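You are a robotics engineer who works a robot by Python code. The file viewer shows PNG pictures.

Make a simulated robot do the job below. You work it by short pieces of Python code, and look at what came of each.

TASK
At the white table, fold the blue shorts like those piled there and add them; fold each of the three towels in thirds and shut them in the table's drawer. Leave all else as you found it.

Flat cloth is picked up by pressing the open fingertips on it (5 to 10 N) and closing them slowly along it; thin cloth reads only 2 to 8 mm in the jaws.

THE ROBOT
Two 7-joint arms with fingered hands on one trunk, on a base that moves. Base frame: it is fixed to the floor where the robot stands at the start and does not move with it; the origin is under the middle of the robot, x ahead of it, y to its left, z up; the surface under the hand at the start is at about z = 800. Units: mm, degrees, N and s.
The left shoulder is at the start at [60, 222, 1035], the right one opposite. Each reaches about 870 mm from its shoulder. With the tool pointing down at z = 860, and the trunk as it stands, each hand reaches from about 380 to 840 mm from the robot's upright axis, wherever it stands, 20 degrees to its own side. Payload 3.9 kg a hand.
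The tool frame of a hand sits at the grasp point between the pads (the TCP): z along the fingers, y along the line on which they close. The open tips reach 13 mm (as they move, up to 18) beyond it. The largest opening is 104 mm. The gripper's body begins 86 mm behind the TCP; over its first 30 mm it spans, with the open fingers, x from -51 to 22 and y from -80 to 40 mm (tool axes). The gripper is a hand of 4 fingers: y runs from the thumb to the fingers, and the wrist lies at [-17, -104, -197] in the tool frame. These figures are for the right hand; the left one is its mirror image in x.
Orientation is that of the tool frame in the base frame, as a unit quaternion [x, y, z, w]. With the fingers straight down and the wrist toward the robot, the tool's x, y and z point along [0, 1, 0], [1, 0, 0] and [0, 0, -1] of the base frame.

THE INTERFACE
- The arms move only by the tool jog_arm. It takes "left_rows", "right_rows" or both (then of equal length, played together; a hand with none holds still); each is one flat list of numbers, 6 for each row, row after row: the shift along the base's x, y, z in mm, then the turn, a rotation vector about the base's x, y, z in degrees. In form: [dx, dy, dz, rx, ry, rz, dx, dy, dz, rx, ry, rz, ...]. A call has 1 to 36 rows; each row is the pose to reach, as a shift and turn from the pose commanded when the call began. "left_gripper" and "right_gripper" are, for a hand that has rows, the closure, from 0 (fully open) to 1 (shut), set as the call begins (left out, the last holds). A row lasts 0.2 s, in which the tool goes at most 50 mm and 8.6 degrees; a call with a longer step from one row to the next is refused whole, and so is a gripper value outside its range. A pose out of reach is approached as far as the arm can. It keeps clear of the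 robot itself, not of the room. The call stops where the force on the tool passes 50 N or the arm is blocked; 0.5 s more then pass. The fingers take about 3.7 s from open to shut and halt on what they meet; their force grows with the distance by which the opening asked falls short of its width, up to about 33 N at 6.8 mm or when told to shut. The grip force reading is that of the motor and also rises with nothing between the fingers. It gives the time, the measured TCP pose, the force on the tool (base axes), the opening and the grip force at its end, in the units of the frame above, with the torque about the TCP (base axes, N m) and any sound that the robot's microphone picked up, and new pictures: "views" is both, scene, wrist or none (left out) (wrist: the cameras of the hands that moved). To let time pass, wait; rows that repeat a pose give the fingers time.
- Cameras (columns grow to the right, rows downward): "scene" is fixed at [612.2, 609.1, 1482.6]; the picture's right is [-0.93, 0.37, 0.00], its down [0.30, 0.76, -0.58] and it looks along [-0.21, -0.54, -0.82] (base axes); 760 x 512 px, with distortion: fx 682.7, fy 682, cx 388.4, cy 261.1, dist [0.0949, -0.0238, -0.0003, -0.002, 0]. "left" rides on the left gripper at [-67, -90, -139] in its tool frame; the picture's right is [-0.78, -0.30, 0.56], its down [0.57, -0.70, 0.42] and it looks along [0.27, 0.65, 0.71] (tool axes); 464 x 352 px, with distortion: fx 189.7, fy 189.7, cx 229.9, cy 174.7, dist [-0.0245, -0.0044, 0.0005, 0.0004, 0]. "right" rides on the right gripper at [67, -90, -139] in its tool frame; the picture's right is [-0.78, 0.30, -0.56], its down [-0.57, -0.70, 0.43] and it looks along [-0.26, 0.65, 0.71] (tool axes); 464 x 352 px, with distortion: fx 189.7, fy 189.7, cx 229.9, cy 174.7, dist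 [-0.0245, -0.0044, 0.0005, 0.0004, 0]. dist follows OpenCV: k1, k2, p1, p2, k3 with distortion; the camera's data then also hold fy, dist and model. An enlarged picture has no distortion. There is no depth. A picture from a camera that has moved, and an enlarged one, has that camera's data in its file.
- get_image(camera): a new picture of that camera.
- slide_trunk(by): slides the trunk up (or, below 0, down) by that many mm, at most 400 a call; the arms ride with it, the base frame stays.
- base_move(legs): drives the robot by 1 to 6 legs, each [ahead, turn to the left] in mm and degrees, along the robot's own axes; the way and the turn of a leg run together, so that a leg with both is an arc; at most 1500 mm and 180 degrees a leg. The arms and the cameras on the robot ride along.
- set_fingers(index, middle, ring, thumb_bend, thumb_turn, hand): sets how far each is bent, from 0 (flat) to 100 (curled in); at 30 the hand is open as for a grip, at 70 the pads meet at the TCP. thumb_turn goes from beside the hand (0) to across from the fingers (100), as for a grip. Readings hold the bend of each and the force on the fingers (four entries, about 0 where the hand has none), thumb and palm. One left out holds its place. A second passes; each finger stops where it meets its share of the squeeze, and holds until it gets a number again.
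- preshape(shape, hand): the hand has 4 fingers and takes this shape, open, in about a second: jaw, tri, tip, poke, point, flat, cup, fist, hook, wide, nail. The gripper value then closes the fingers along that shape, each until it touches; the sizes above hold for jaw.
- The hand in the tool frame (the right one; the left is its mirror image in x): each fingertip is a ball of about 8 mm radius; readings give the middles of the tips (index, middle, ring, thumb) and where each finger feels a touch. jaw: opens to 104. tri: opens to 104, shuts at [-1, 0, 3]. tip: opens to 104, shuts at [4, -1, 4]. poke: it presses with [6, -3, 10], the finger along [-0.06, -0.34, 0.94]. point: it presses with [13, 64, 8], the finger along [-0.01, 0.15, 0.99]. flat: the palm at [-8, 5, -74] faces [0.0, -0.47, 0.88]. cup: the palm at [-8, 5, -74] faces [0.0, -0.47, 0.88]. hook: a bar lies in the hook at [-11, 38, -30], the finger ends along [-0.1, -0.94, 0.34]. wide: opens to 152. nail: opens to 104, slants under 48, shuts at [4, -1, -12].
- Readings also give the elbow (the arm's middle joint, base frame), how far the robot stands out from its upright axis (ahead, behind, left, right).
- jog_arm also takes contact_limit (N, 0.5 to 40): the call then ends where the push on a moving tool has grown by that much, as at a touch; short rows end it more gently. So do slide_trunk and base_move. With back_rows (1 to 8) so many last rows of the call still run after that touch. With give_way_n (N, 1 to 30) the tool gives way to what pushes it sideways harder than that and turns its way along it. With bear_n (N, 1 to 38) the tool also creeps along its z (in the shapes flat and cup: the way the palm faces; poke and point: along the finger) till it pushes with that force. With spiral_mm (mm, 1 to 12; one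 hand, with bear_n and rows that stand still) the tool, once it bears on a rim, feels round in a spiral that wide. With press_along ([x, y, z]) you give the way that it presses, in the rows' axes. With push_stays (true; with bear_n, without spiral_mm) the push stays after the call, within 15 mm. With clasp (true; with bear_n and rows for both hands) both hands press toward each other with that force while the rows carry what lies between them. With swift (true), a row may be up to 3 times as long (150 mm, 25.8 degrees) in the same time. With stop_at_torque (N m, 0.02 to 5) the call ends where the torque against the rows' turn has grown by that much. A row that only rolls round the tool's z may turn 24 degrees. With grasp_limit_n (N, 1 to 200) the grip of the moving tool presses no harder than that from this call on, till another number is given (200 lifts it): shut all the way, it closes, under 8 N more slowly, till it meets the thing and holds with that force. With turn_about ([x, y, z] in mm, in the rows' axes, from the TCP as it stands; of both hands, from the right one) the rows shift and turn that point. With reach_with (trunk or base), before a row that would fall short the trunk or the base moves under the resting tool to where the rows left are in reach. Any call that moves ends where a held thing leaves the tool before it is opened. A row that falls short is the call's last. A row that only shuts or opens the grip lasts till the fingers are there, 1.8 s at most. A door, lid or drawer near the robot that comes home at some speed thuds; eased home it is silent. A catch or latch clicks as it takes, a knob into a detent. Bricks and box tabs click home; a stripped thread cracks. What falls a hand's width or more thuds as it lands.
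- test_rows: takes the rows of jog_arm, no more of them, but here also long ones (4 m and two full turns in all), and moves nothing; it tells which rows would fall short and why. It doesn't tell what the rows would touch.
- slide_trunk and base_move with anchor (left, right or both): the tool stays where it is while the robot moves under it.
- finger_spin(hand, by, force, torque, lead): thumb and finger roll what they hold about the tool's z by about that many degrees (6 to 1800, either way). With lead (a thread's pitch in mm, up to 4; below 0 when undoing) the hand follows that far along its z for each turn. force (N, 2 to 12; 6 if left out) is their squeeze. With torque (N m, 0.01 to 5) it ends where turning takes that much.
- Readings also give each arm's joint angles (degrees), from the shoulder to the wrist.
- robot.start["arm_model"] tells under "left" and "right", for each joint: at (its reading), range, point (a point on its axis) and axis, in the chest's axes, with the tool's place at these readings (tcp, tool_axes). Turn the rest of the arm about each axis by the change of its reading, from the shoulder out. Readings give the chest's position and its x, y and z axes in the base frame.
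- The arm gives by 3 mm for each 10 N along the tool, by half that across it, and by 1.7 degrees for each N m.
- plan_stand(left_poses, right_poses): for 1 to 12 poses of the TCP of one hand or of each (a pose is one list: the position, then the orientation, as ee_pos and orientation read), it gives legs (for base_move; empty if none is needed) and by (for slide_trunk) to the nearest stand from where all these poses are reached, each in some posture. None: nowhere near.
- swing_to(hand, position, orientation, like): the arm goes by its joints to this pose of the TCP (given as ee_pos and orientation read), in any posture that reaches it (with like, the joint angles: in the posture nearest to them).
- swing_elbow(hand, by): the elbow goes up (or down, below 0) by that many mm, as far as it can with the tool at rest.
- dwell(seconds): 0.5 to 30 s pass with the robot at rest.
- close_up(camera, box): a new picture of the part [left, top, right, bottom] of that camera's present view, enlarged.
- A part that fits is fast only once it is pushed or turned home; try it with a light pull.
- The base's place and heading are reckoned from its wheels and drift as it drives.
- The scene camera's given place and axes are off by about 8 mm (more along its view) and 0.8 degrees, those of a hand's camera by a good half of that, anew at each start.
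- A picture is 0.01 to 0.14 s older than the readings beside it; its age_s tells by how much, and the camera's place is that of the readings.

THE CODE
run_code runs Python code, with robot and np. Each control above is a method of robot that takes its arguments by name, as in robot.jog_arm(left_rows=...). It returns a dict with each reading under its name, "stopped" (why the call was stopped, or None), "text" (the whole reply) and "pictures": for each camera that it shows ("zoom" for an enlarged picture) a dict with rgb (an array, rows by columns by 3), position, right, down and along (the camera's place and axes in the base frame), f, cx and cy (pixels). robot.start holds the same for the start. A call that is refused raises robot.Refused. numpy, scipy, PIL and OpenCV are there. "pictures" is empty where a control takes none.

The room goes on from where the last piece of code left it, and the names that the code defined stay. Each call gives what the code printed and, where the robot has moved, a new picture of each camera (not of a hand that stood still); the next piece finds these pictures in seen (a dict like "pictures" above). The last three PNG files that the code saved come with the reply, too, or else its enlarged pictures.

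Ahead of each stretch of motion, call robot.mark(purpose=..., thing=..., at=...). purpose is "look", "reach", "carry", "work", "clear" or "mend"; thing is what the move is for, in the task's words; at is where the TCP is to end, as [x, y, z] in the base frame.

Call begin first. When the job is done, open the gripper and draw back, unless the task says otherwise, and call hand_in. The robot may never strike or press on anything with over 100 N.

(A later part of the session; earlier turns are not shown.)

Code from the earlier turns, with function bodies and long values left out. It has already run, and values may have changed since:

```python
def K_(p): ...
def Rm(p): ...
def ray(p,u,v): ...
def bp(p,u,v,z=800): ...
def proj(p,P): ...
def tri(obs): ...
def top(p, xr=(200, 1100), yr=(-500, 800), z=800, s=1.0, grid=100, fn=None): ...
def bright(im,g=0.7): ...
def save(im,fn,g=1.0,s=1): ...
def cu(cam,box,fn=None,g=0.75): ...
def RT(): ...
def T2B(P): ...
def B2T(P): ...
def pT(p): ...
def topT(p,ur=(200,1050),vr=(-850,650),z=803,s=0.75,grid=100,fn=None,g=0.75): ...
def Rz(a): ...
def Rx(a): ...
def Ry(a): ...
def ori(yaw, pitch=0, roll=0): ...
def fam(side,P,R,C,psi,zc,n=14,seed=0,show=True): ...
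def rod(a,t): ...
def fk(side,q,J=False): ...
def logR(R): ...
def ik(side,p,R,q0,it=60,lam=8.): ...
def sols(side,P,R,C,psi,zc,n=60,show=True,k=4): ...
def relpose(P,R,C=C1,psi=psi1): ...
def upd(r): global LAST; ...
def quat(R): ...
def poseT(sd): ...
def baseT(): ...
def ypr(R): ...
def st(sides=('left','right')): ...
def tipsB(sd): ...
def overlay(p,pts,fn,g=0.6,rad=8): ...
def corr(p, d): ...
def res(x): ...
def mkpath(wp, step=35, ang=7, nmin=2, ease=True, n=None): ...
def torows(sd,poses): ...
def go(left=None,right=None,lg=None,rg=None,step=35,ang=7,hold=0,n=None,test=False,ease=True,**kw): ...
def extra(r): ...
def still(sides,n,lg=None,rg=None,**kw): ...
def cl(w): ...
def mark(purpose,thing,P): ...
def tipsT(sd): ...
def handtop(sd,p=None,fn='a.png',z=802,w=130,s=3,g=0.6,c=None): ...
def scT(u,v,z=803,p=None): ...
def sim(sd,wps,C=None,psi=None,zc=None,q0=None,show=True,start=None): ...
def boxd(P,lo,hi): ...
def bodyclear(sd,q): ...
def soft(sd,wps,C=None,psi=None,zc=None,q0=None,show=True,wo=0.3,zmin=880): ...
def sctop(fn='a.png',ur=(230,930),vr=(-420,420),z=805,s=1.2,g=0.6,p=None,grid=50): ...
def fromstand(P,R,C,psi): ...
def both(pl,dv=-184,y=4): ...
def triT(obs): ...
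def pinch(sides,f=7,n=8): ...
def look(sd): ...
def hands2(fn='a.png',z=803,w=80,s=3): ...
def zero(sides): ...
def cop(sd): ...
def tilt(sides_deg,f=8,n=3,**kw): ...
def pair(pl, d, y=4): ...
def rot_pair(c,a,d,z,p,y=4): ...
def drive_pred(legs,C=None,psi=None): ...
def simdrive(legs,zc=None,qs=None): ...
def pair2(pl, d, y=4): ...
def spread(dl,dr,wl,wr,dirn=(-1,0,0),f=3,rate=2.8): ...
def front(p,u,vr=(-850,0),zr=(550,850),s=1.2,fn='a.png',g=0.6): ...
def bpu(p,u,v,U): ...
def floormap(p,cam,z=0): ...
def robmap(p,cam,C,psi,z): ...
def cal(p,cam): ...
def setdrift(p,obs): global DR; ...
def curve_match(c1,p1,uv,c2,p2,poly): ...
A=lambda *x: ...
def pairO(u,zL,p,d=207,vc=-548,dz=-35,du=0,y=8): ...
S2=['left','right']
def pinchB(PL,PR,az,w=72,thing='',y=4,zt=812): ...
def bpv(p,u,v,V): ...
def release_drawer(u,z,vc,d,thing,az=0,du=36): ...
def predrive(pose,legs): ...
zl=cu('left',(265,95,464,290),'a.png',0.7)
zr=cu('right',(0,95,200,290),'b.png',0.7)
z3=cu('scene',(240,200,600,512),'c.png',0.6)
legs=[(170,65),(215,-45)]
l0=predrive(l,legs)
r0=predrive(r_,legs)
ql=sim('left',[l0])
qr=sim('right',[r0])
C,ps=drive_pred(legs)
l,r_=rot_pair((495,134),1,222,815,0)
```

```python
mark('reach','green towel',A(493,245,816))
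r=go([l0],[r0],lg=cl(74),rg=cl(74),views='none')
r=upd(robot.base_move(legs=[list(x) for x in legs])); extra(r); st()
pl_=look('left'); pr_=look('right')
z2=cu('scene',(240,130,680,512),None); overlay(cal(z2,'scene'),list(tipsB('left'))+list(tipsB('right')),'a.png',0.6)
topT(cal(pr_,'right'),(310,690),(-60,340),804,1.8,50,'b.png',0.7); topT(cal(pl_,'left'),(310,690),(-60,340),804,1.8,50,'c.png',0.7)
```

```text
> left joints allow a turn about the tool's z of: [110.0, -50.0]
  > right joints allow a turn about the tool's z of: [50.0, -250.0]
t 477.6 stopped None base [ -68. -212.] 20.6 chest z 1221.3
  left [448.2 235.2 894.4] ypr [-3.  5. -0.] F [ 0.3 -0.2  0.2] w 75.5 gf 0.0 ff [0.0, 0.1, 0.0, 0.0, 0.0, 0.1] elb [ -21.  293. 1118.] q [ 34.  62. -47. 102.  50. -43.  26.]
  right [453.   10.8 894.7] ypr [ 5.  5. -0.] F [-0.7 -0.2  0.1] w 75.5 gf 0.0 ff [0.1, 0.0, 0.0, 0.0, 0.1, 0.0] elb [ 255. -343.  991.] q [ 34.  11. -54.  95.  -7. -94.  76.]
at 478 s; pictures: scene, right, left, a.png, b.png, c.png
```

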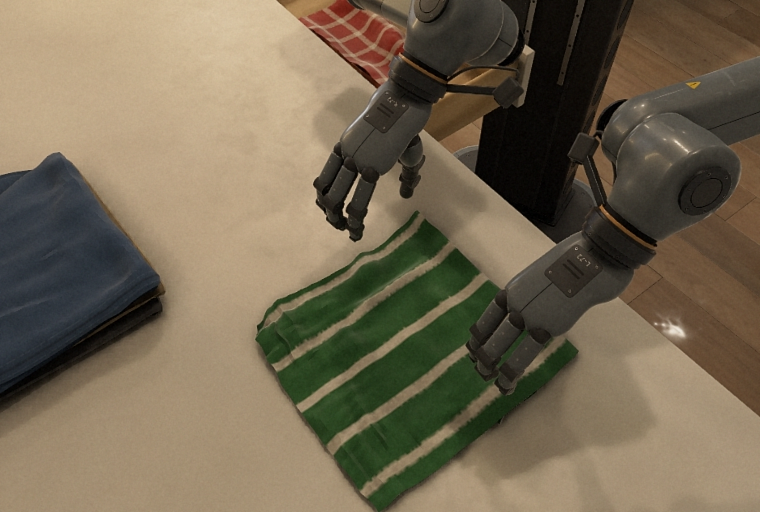

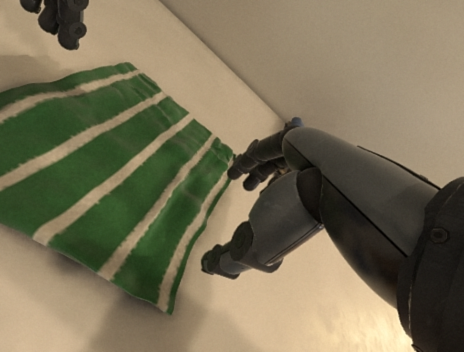

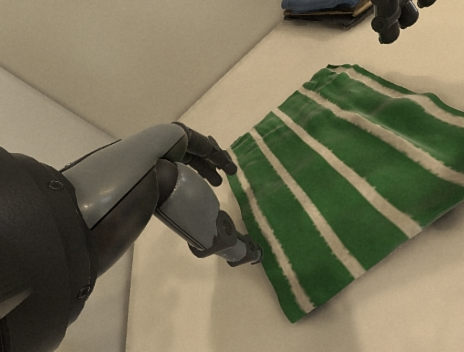

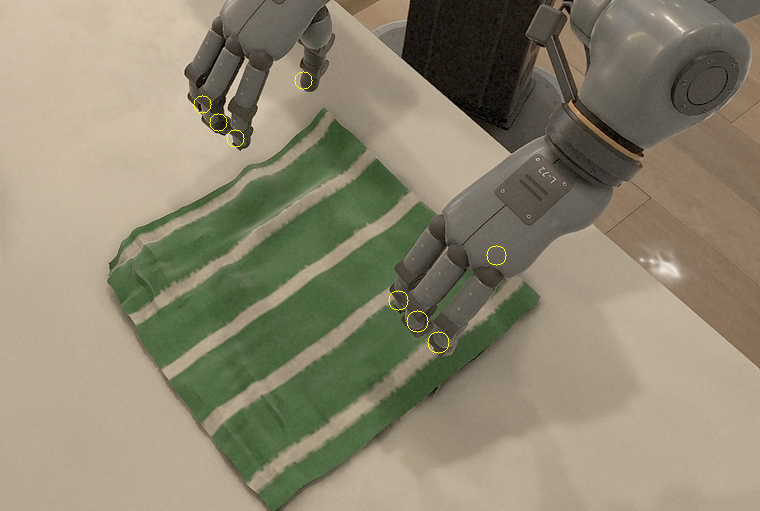

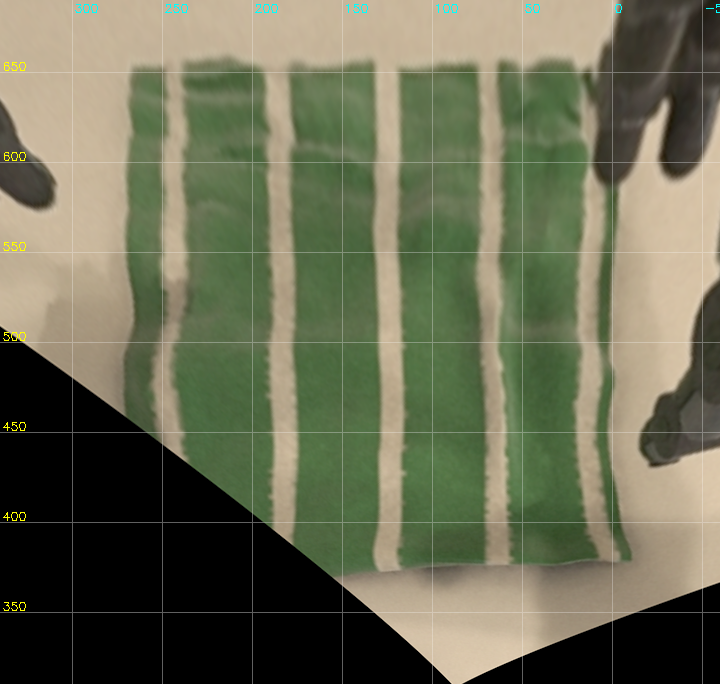

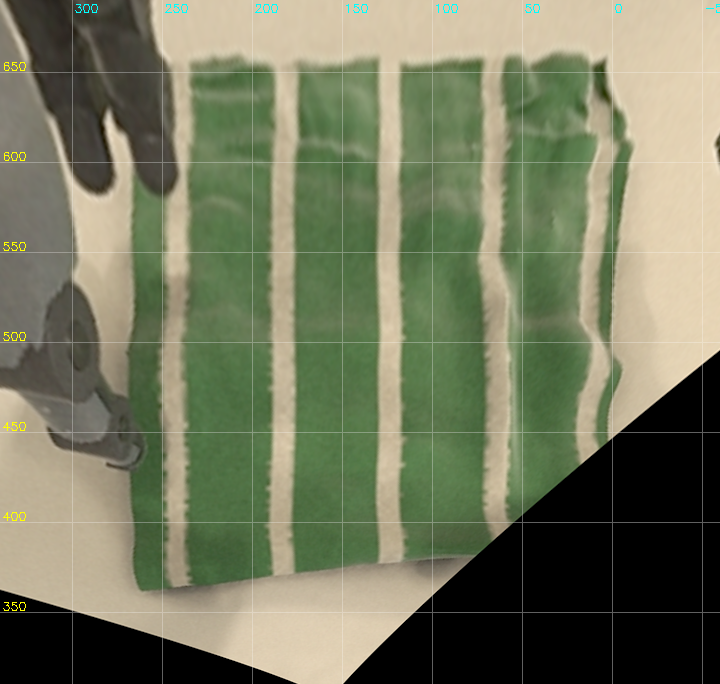

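```python
PLp=(499,245); PRp=(502,23)
Rl=ori(-3,0); Rr=ori(4,0)
mark('reach','green towel',A(*PLp,816))
r=go([(A(*PLp,855),Rl),(A(*PLp,830),Rl)],[(A(*PRp,855),Rr),(A(*PRp,830),Rr)],step=25,views='none')
r=go([(A(*PLp,816),Rl)],[(A(*PRp,816),Rr)],step=5,contact_limit=5,views='none'); st()
mark('work','green towel',A(*PLp,814))
still(S2,4,bear_n=8); st()
still(S2,12,lg=1,rg=1,bear_n=8,views='both'); st()
z2=cu('scene',(240,130,680,512),'a.png',0.6)
```

```text
> left joints allow a turn about the tool's z of: [50.0, -40.0]
  > right joints allow a turn about the tool's z of: [60.0, -130.0]
  > left joints allow a turn about the tool's z of: [50.0, -40.0]
  > right joints allow a turn about the tool's z of: [50.0, -130.0]
t 480.5 stopped None base [ -68. -212.] 20.6 chest z 1220.8
  left [498.7 245.6 816.1] ypr [-3.  0.  0.] F [ 0.3 -0.2  1. ] w 75.5 gf 0.0 ff [0.0, 0.0, 0.0, 0.0, 0.1, 0.0] elb [  52.  255. 1090.] q [ 43.  47. -55.  77.  56. -41.  14.]
  right [502.4  23.2 815.9] ypr [4. 0. 0.] F [-0.4 -0.2  0. ] w 75.5 gf 0.0 ff [0.0, 0.0, 0.0, 0.0, 0.0, 0.0] elb [ 279. -328. 1014.] q [ 41.  12. -58.  76.   4. -80.  81.]
  > left joints allow a turn about the tool's z of: [50.0, -40.0]
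  > right joints allow a turn about the tool's z of: [50.0, -120.0]
t 481.8 stopped None base [ -68. -212.] 20.6 chest z 1220.9
  left [499.3 245.  815.5] ypr [-3.  0. -0.] F [-0.3  0.5  7.9] w 74.2 gf 0.0 ff [0.0, 0.0, 0.0, 0.0, 0.0, 0.1] elb [  54.  254. 1089.] q [ 43.  47. -55.  76.  56. -41.  14.]
  right [502.1  23.5 811.5] ypr [4. 0. 0.] F [ 0.  -0.3  6.6] w 72.3 gf 0.0 ff [0.0, 0.0, 0.0, 0.1, 0.0, 0.0] elb [ 277. -326. 1013.] q [ 41.  12. -58.  75.   4. -79.  81.]
  > left joints allow a turn about the tool's z of: [50.0, -40.0]
  > right joints allow a turn about the tool's z of: [50.0, -120.0]
t 487.7 stopped None base [ -68. -212.] 20.6 chest z 1220.9
  left [499.8 244.3 816. ] ypr [-3.  0.  0.] F [ 0.3 -0.5  8.5] w 0.0 gf 33.0 ff [0.1, 0.0, 0.0, 0.0, 0.0, 0.0] elb [  54.  253. 1089.] q [ 43.  47. -55.  76.  56. -41.  14.]
  right [501.3  23.6 811.3] ypr [4. 0. 0.] F [-0.3  0.7  6.8] w 0.0 gf 32.8 ff [0.0, 0.0, 0.0, 0.0, 0.0, 0.0] elb [ 276. -325. 1013.] q [ 41.  11. -58.  75.   4. -79.  82.]
at 488 s; pictures: scene, right, left, a.png
```

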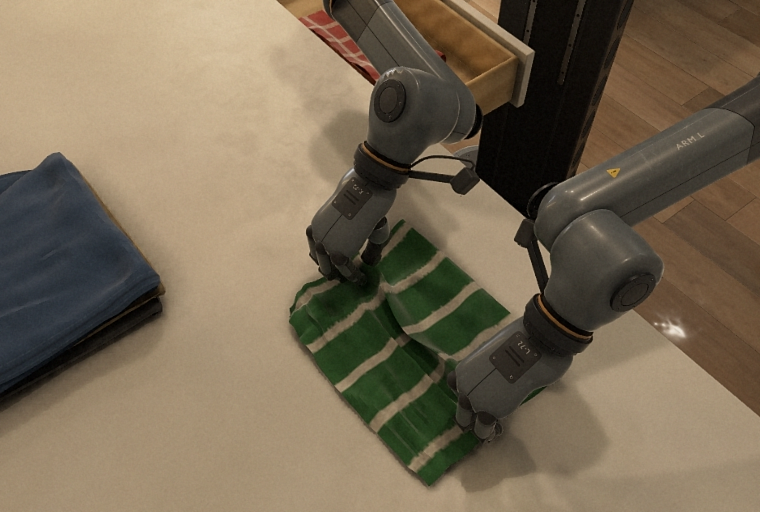

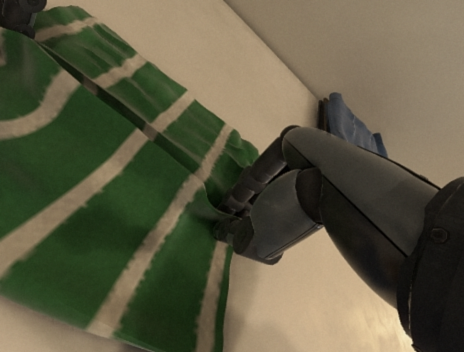

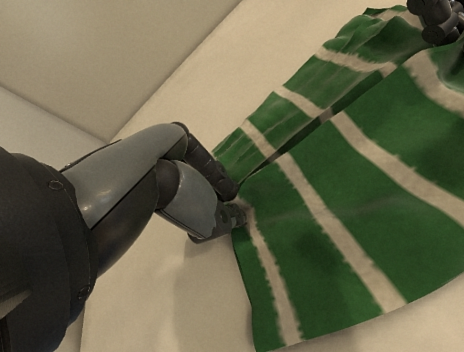

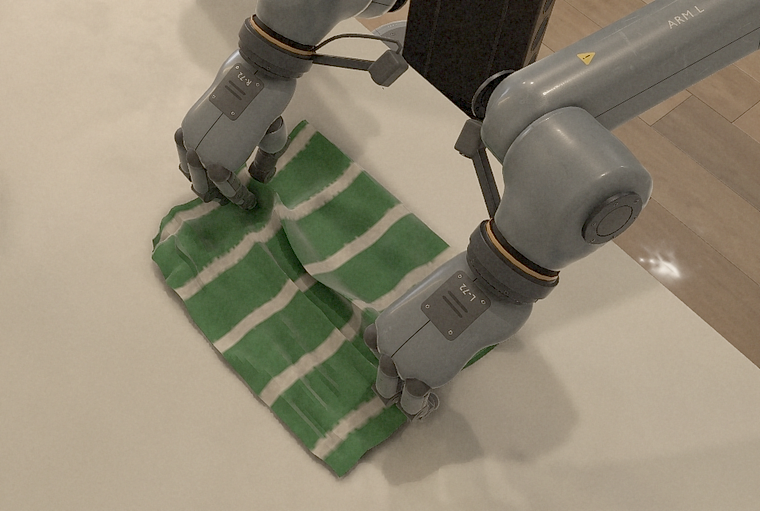

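```python
l,r_=rot_pair((499,134),0.5,215,872,2)
mark('carry','green towel',A(480,230,975))
r=go([l],[r_],step=10,views='both'); st()
z2=cu('scene',(260,180,600,490),'a.png',0.6)
save(r['pictures']['left']['rgb'],'b.png',0.7,2); save(r['pictures']['right']['rgb'],'c.png',0.7,2)
```

```text
> left joints allow a turn about the tool's z of: [60.0, -40.0]
  > right joints allow a turn about the tool's z of: [60.0, -140.0]
t 489.6 stopped None base [ -68. -212.] 20.6 chest z 1220.7
  left [496.5 242.4 865.9] ypr [-3.  2. -0.] F [ 0.3 -0.3  0. ] w 0.0 gf 32.7 ff [0.1, 0.0, 0.0, 0.0, 0.0, 0.0] elb [  39.  270. 1104.] q [ 43.  52. -51.  85.  55. -45.  17.]
  right [500.6  25.6 867.1] ypr [ 5.  2. -0.] F [-0.2 -0.4 -0.4] w 0.0 gf 33.0 ff [0.0, 0.0, 0.0, 0.0, 0.0, 0.0] elb [ 285. -328. 1019.] q [ 42.  13. -56.  83.   3. -86.  78.]
at 490 s; pictures: scene, right, left, a.png, b.png, c.png
```

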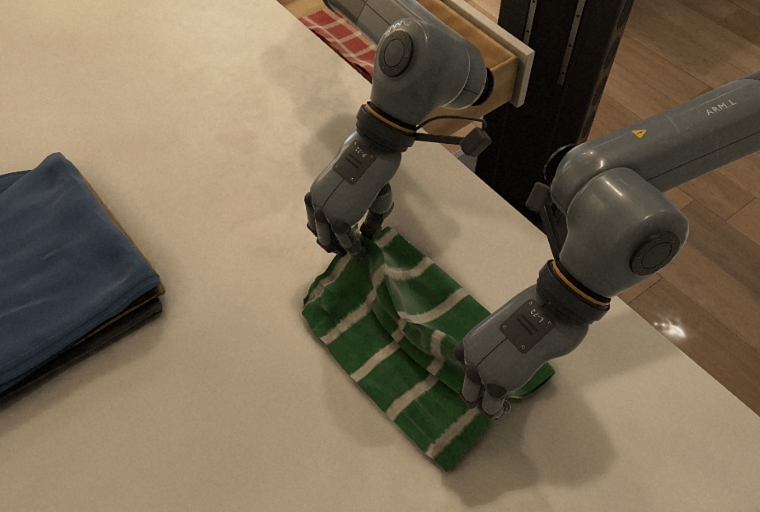

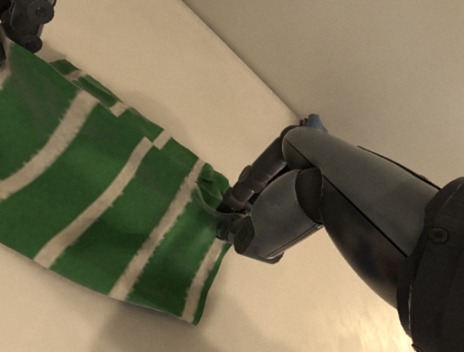

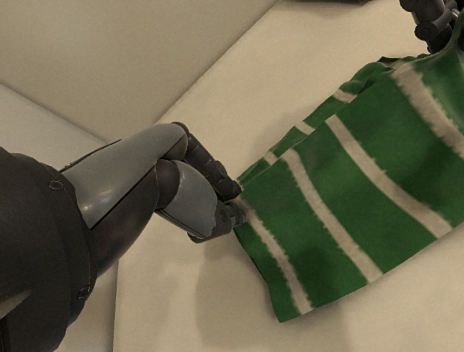

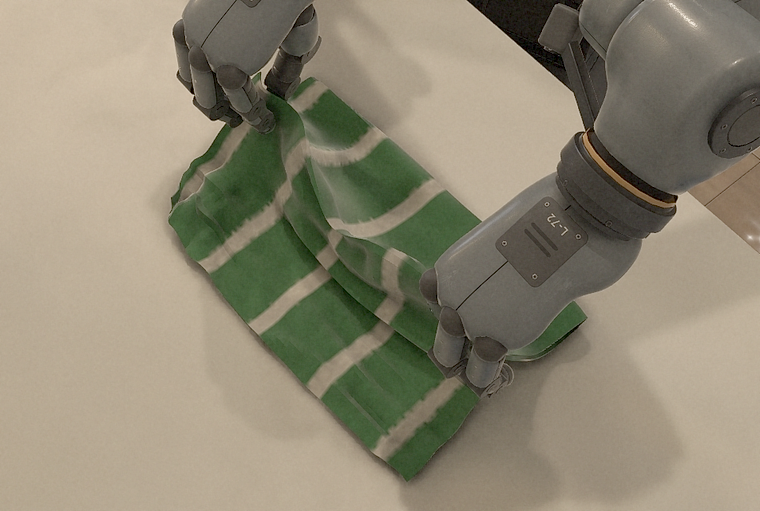

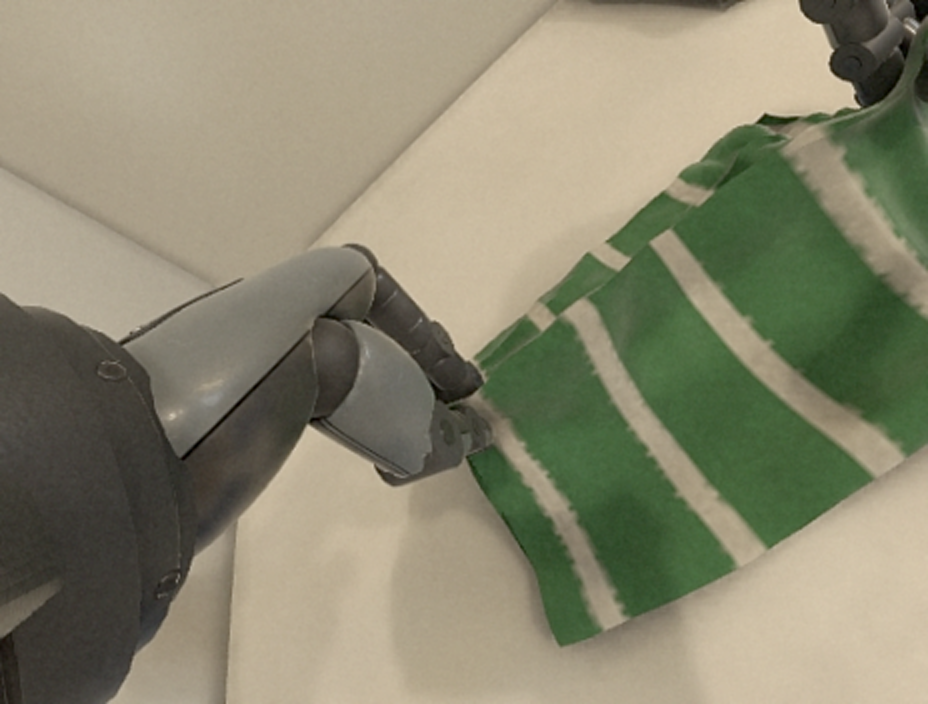

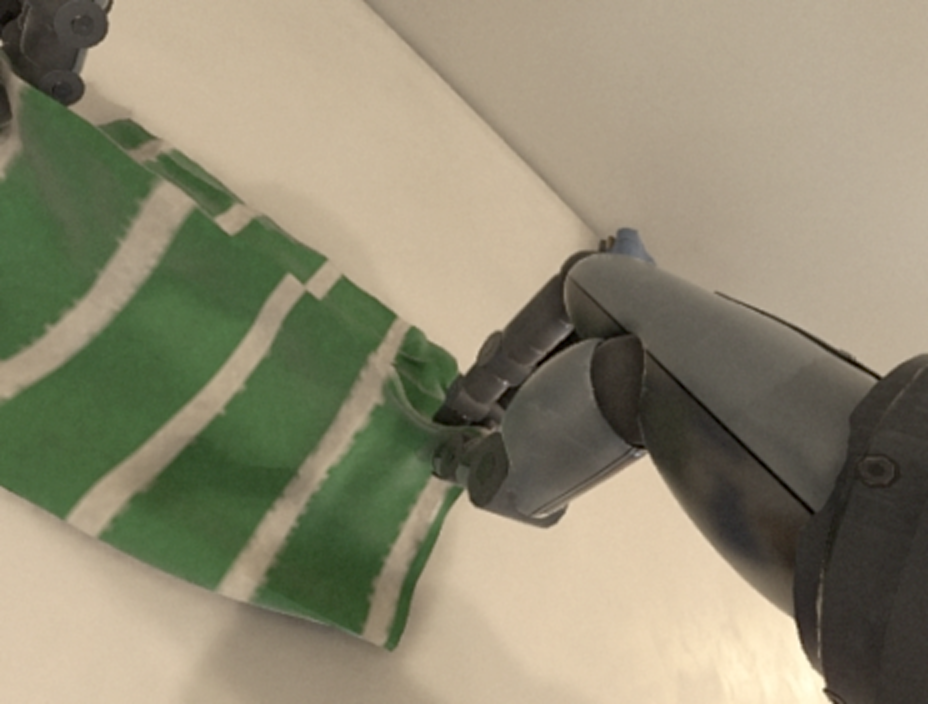

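```python
l1,r1=rot_pair((497,132),1,221,925,5); l2,r2=rot_pair((485,100),6,225,975,8)
r=go([l1,l2],[r1,r2],step=16,views='both'); st()
z2=cu('scene',(250,100,600,440),'a.png',0.6)
save(r['pictures']['left']['rgb'],'b.png',0.7,2); save(r['pictures']['right']['rgb'],'c.png',0.7,2)
```

```text
> left joints allow a turn about the tool's z of: [140.0, -60.0]
  > right joints allow a turn about the tool's z of: [50.0, -240.0]
t 491.9 stopped None base [ -68. -212.] 20.6 chest z 1221.1
  left [473.3 212.2 974.6] ypr [2. 8. 0.] F [ 0.  -0.2 -0.3] w 0.0 gf 32.9 ff [0.0, 0.1, 0.0, 0.1, 0.1, 0.0] elb [  -1.  295. 1133.] q [ 40.  62. -44. 107.  48. -52.  35.]
  right [496.9 -12.1 974.7] ypr [10.  8.  0.] F [-0.7  0.2 -0.6] w 0.0 gf 32.5 ff [0.1, 0.0, 0.1, 0.1, 0.0, 0.0] elb [ 302. -368. 1030.] q [ 42.  21. -50. 104.   4. -96.  71.]
at 492 s; pictures: scene, right, left, a.png, b.png, c.png
```

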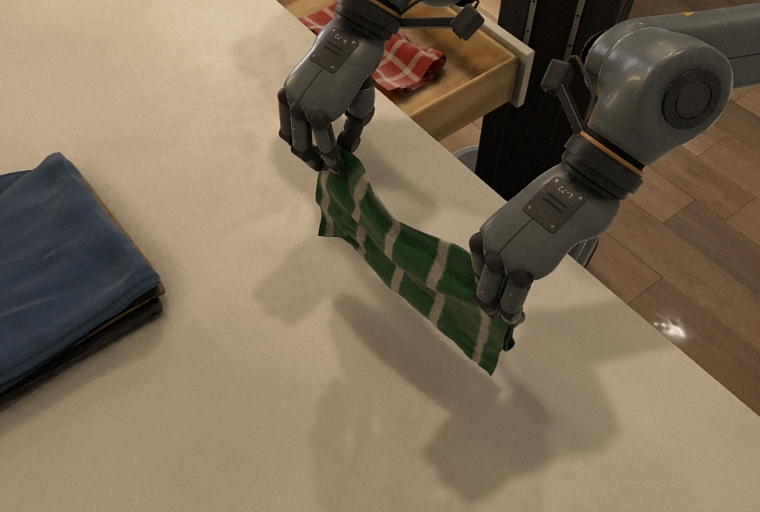

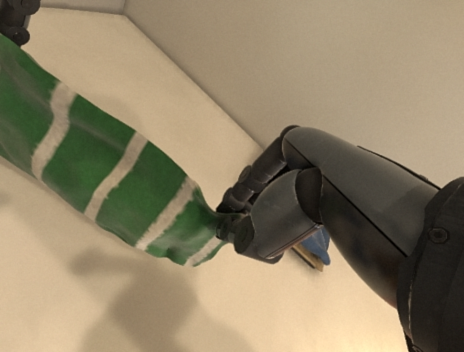

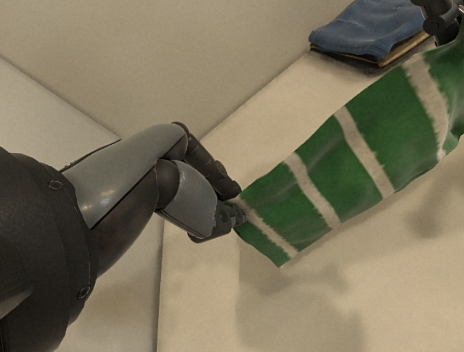

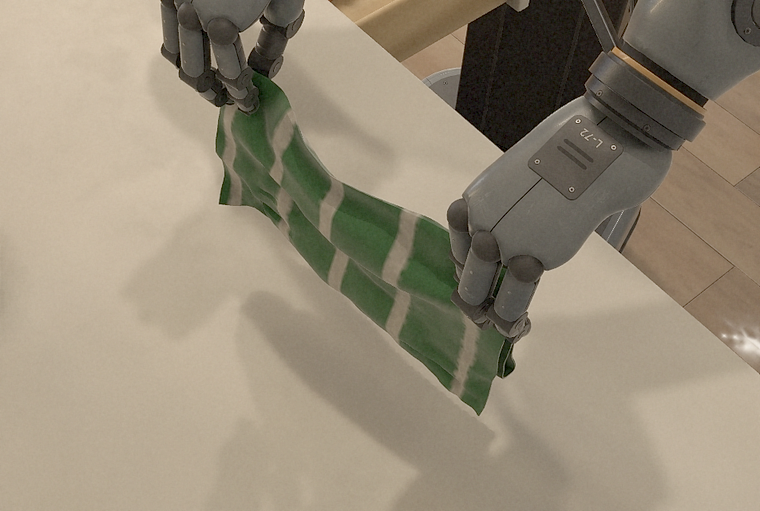

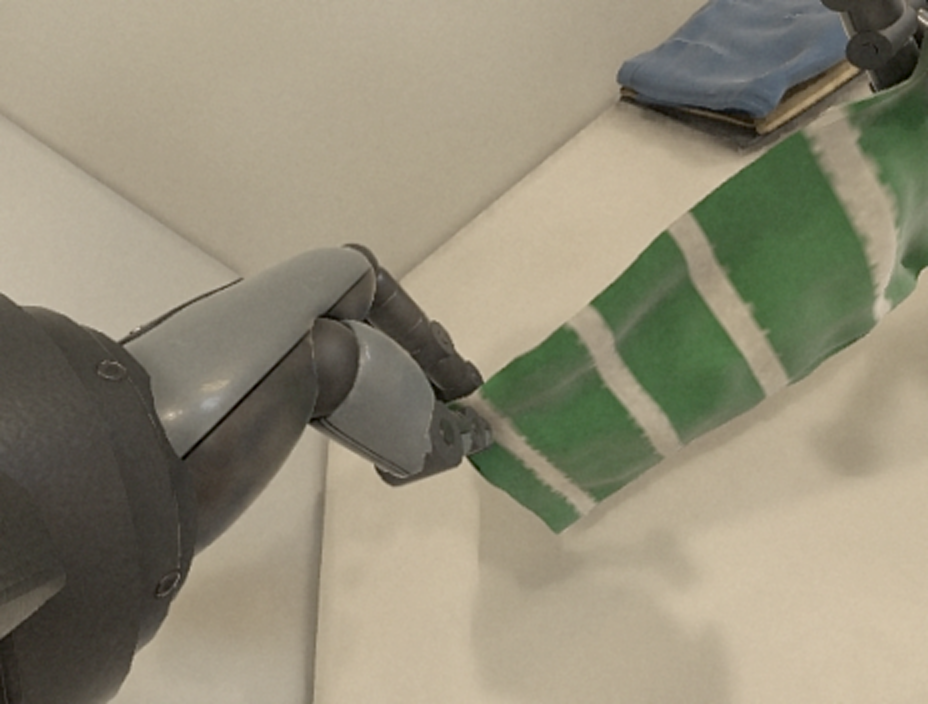

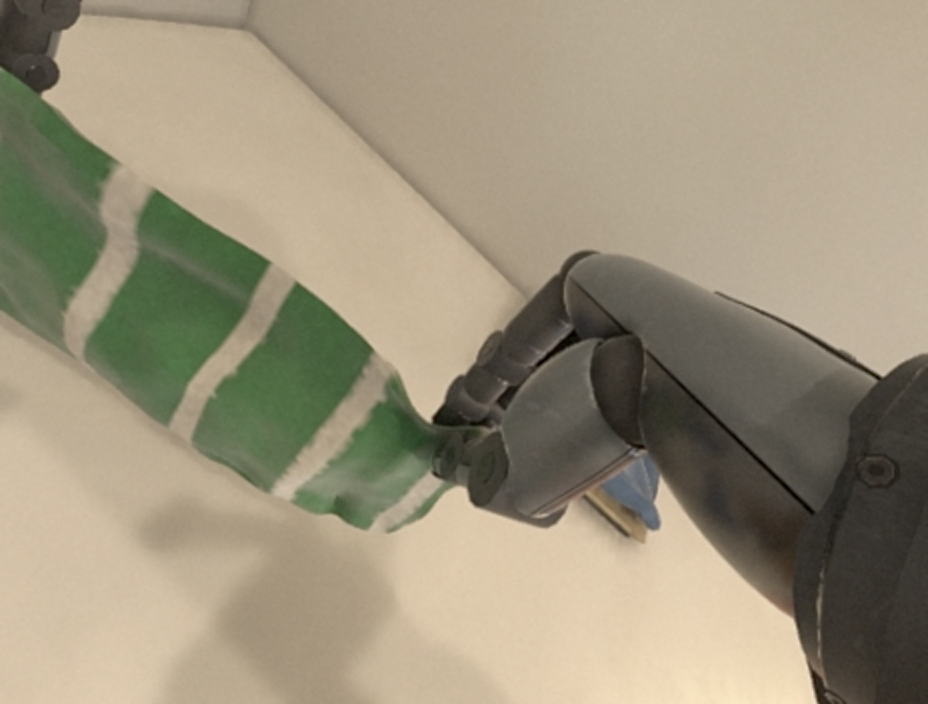

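```python
l2,r2=rot_pair((470,70),14,231,985,38)
ql=sim('left',[l2]); qr=sim('right',[r2])
r=go([l2],[r2],step=16,ang=6,views='both'); st()
z2=cu('scene',(250,80,600,420),'a.png',0.6)
save(r['pictures']['left']['rgb'],'b.png',0.7,2); save(r['pictures']['right']['rgb'],'c.png',0.7,2)
```

```text
left [442.1 182.1 985. ] [10. 38. -0.] [  8.  50. -31. 117. -14. -36.  63.] err 0 0 elb [ -96.  239. 1028.] wr(rob) [ 419.  243. -145.]
right [497.9 -42.1 985. ] [18. 38.  0.] [ 32.  36. -61. 113. -29. -75.  83.] err 0 0 elb [ 283. -461. 1022.] wr(rob) [ 385.  -48. -145.]
  > left joints allow a turn about the tool's z of: [330.0, -70.0]
  > right joints allow a turn about the tool's z of: [90.0, -110.0]
t 494.3 stopped None base [ -68. -212.] 20.6 chest z 1220.5
  left [442.4 182.2 985.1] ypr [10. 38. -0.] F [ 0.1 -0.3  0.5] w 0.0 gf 33.3 ff [0.0, 0.0, 0.0, 0.0, 0.0, 0.0] elb [ -95.  237. 1023.] q [  8.  48. -30. 117. -13. -36.  62.]
  right [498.2 -41.6 984.4] ypr [18. 38. -0.] F [0.2 0.5 0. ] w 0.0 gf 33.0 ff [0.0, 0.0, 0.1, 0.1, 0.1, 0.0] elb [ 282. -461. 1021.] q [ 31.  36. -61. 113. -30. -75.  83.]
at 494 s; pictures: scene, right, left, a.png, b.png, c.png
```

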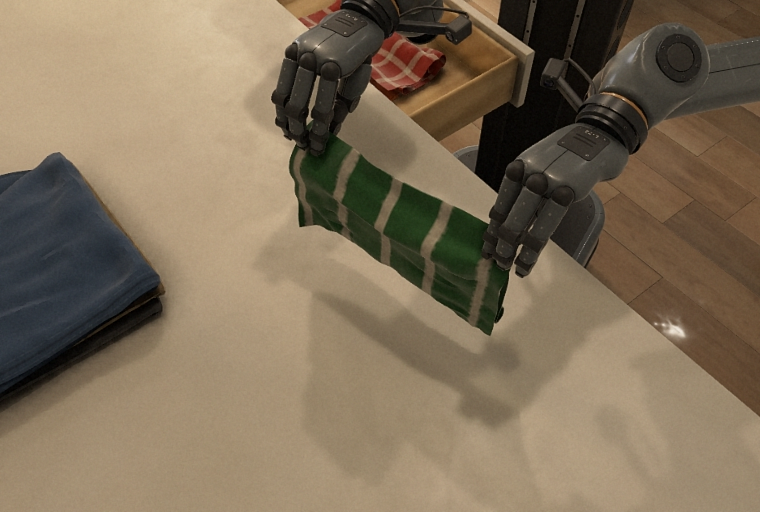

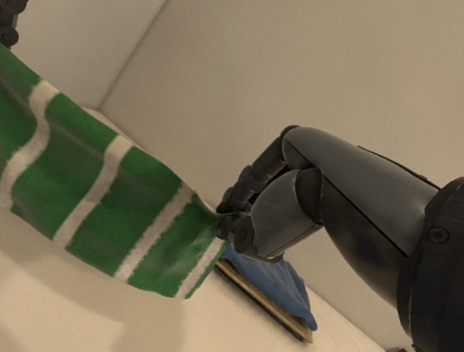

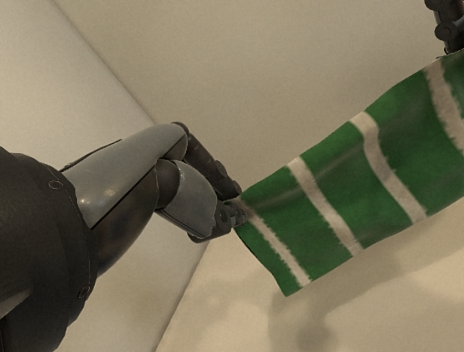

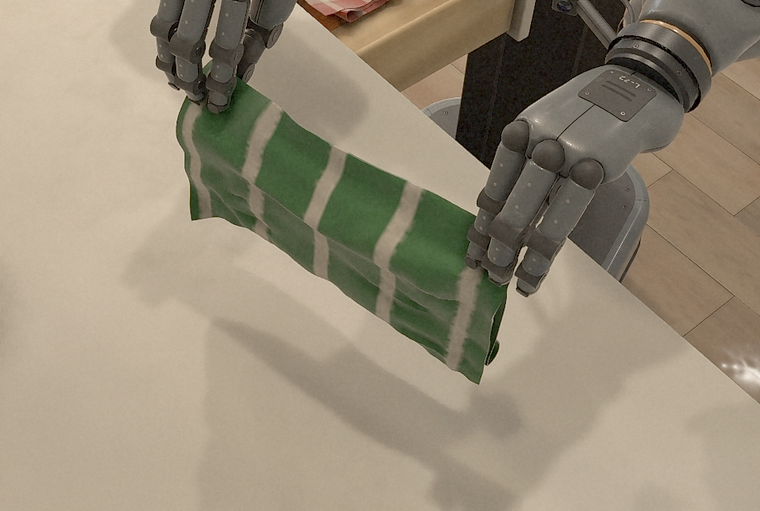

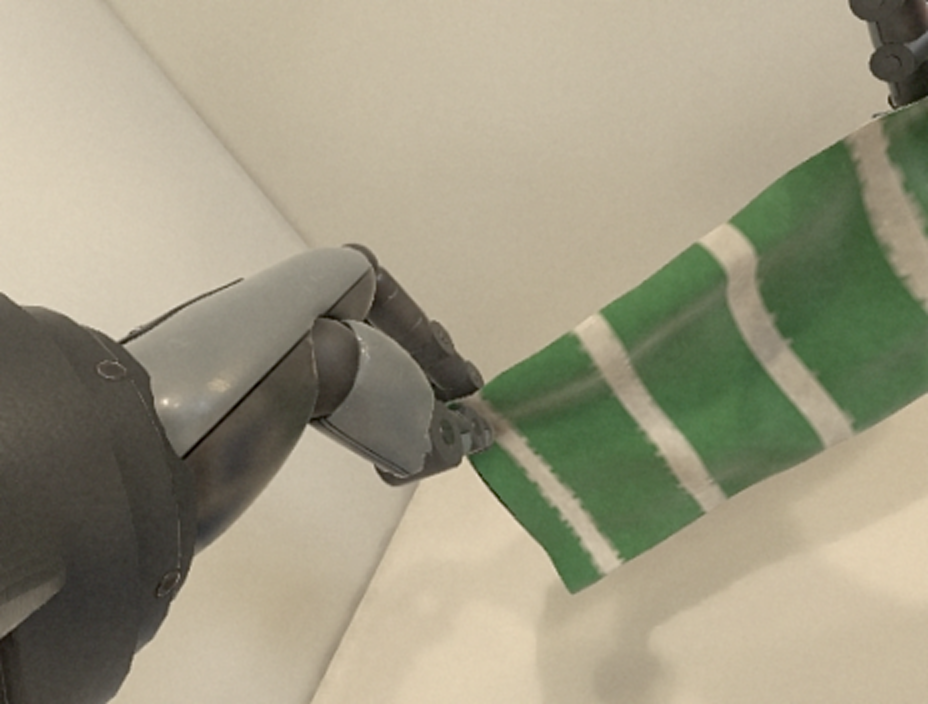

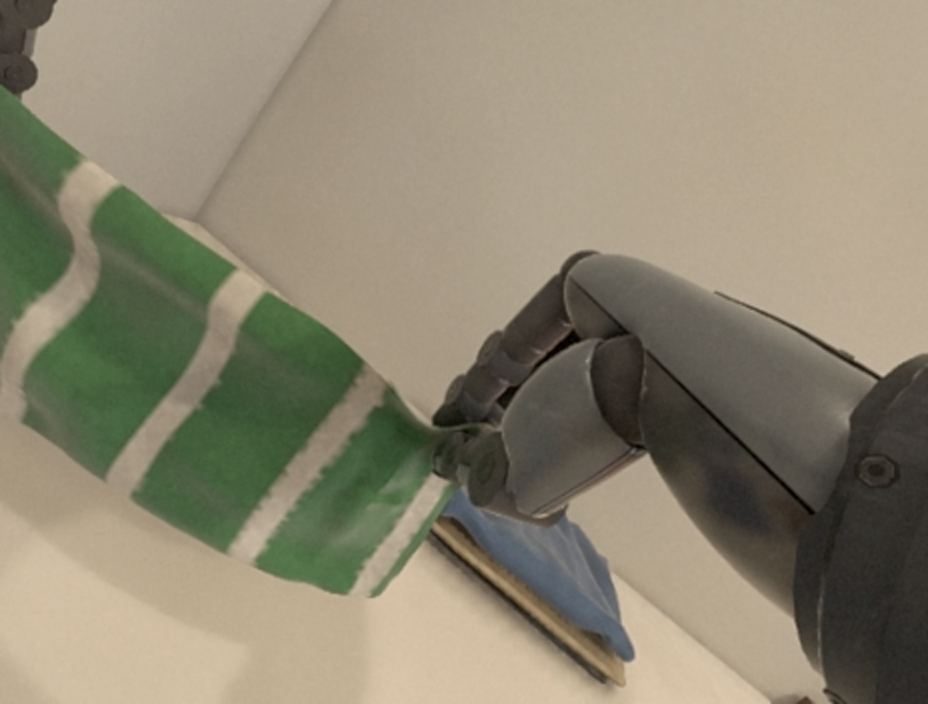

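```python
mark('carry','green towel',A(97,-337,730))
r=upd(robot.base_move(legs=[[-215,45],[-170,-65.3]])); extra(r); st()
zs=cu('scene',(270,0,550,160),None); overlay(cal(zs,'scene'),list(tipsB('left'))+list(tipsB('right')),'a.png',0.7)
pl_=look('left'); pr_=look('right')
print('table edge (left cam)'); topT(cal(pl_,'left'),(150,450),(-720,-190),801,1.6,50,'b.png',0.7); topT(cal(pr_,'right'),(150,450),(-720,-190),801,1.6,50,'c.png',0.7)
```

```text
t 499.8 stopped None base [-355. -442.] 0.1 chest z 1220.3
  left [ 260.2 -249.5  984.4] ypr [-10.  38.  -0.] F [ 0.2 -0.4  0.2] w 0.0 gf 32.7 ff [0.0, 0.0, 0.0, 0.0, 0.1, 0.0] elb [-225.  -12. 1022.] q [  7.  48. -30. 117. -13. -36.  62.]
  right [ 234.6 -478.2  984.1] ypr [-2. 38. -0.] F [-0.1  0.  -0.3] w 0.0 gf 33.8 ff [0.0, 0.1, 0.0, 0.0, 0.1, 0.0] elb [-112. -797. 1023.] q [ 32.  37. -62. 113. -29. -75.  83.]
table edge (left cam)
at 500 s; pictures: scene, right, left, a.png, b.png, c.png
```

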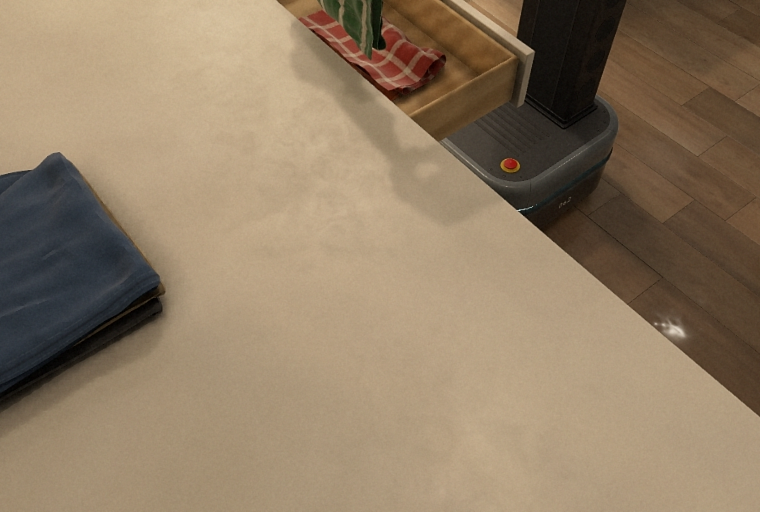

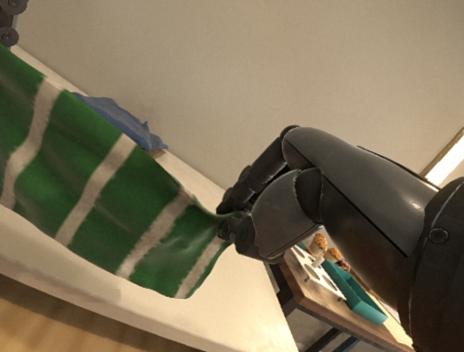

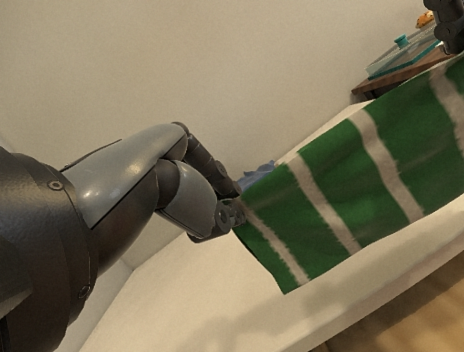

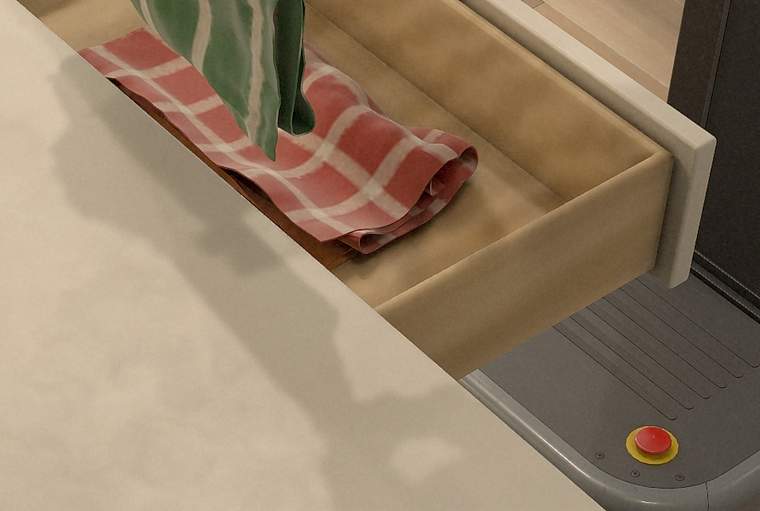

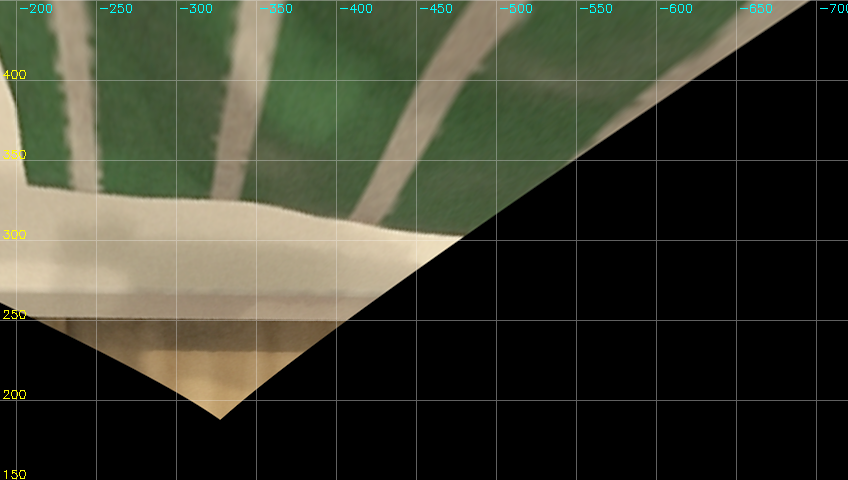

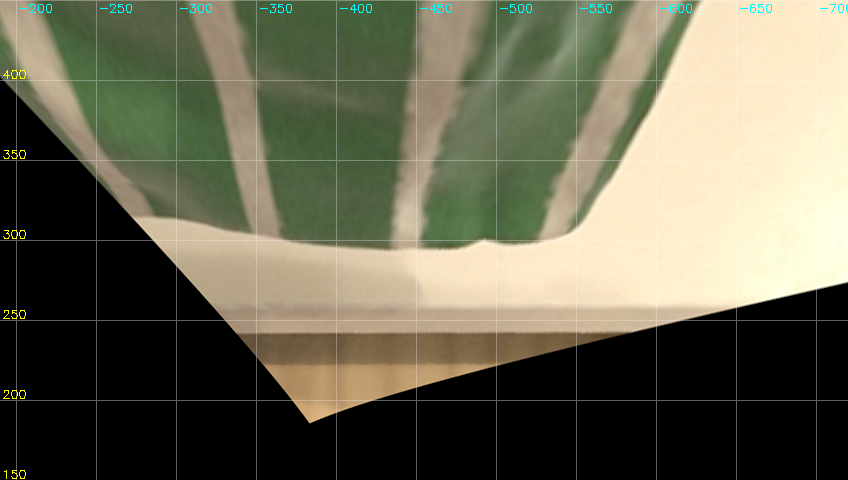

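```python
W=[rot_pair((222,-420),-2,231,965,30),rot_pair((208,-450),0,231,925,25),rot_pair((210,-450),0,231,880,25),rot_pair((226,-450),0,231,842,27),rot_pair((226,-450),0,231,826,27)]
r=go([w[0] for w in W],[w[1] for w in W],step=20,views='both'); st()
zs=cu('scene',(270,0,470,130),'a.png',0.7)
```

```text
> left joints allow a turn about the tool's z of: [360.0, -70.0]
  > right joints allow a turn about the tool's z of: [120.0, -350.0]
t 503.7 stopped None base [-355. -442.] 0.2 chest z 1220.6
  left [ 225.8 -335.1  826.2] ypr [-4. 27. -0.] F [-0.1 -0.5  0.2] w 0.0 gf 32.7 ff [0.1, 0.1, 0.0, 0.0, 0.1, 0.0] elb [-221.  -86.  968.] q [  8.  31. -46. 100. -32. -45.  73.]
  right [ 225.5 -565.1  825.6] ypr [ 4. 27. -0.] F [-0.2  0.5 -0.1] w 0.0 gf 32.6 ff [0.0, 0.0, 0.0, 0.1, 0.1, 0.1] elb [-182. -846. 1018.] q [ 17.  46. -58. 102. -30. -48.  89.]
at 504 s; pictures: scene, right, left, a.png
```

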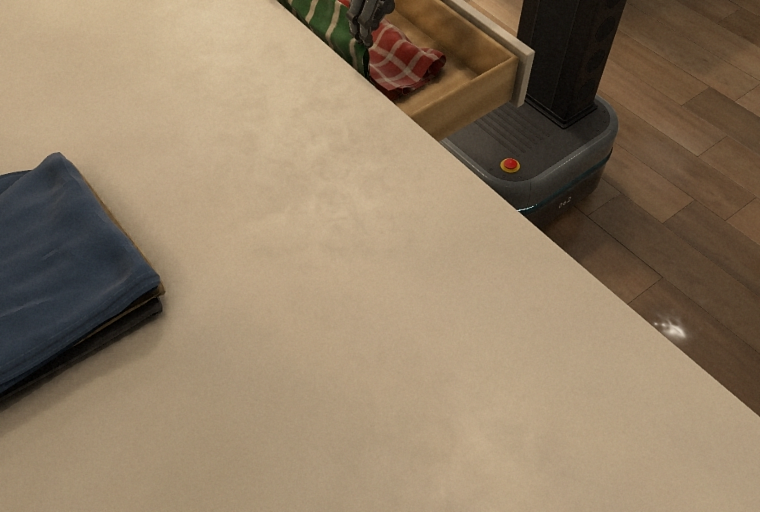

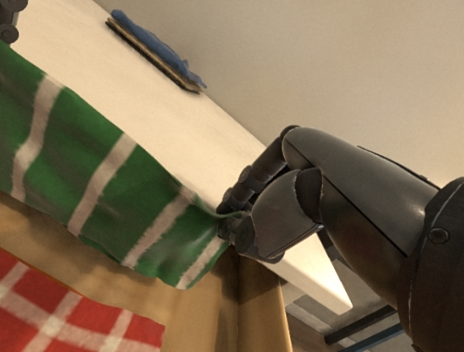

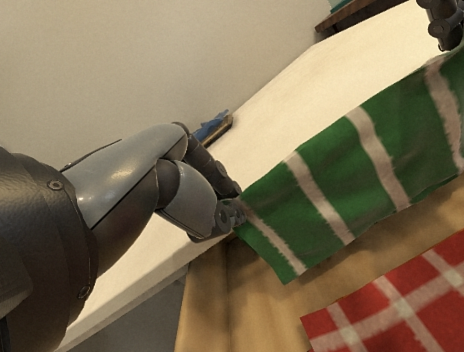

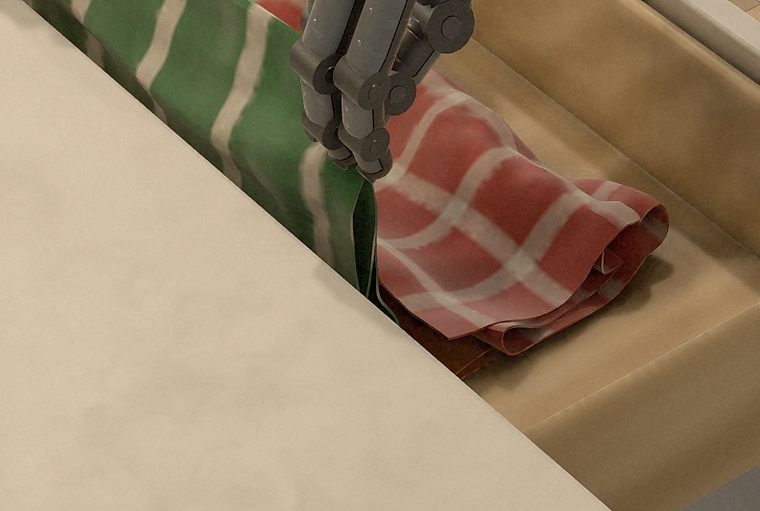

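```python
W=[rot_pair((200,-450),0,231,812,26),rot_pair((148,-450),0,231,768,23),rot_pair((92,-450),0,231,731,20)]
mark('carry','green towel',W[-1][0][0])
r=go([w[0] for w in W],[w[1] for w in W],step=15,views='both'); st()
zs=cu('scene',(290,0,470,120),'a.png',0.7)
save(r['pictures']['left']['rgb'],'b.png',0.7,2); save(r['pictures']['right']['rgb'],'c.png',0.7,2)
```

```text
> left joints allow a turn about the tool's z of: [280.0, -70.0]
  > right joints allow a turn about the tool's z of: [110.0, -350.0]
t 506.8 stopped None base [-355. -442.] 0.2 chest z 1219.9
  left [  91.5 -334.2  731.5] ypr [-4. 20.  0.] F [ 0.1 -0.9  0.1] w 0.0 gf 33.4 ff [0.1, 0.0, 0.1, 0.1, 0.1, 0.0] elb [-315.  -77.  966.] q [ -9.  33. -51. 103. -48. -43.  82.]
  right [  92.5 -565.9  731.8] ypr [ 4. 20.  0.] F [-0.2  0.7  0.2] w 0.0 gf 32.7 ff [0.1, 0.0, 0.0, 0.1, 0.0, 0.0] elb [-258. -856. 1005.] q [  2.  47. -63. 105. -44. -49.  98.]
at 507 s; pictures: scene, right, left, a.png, b.png, c.png
```

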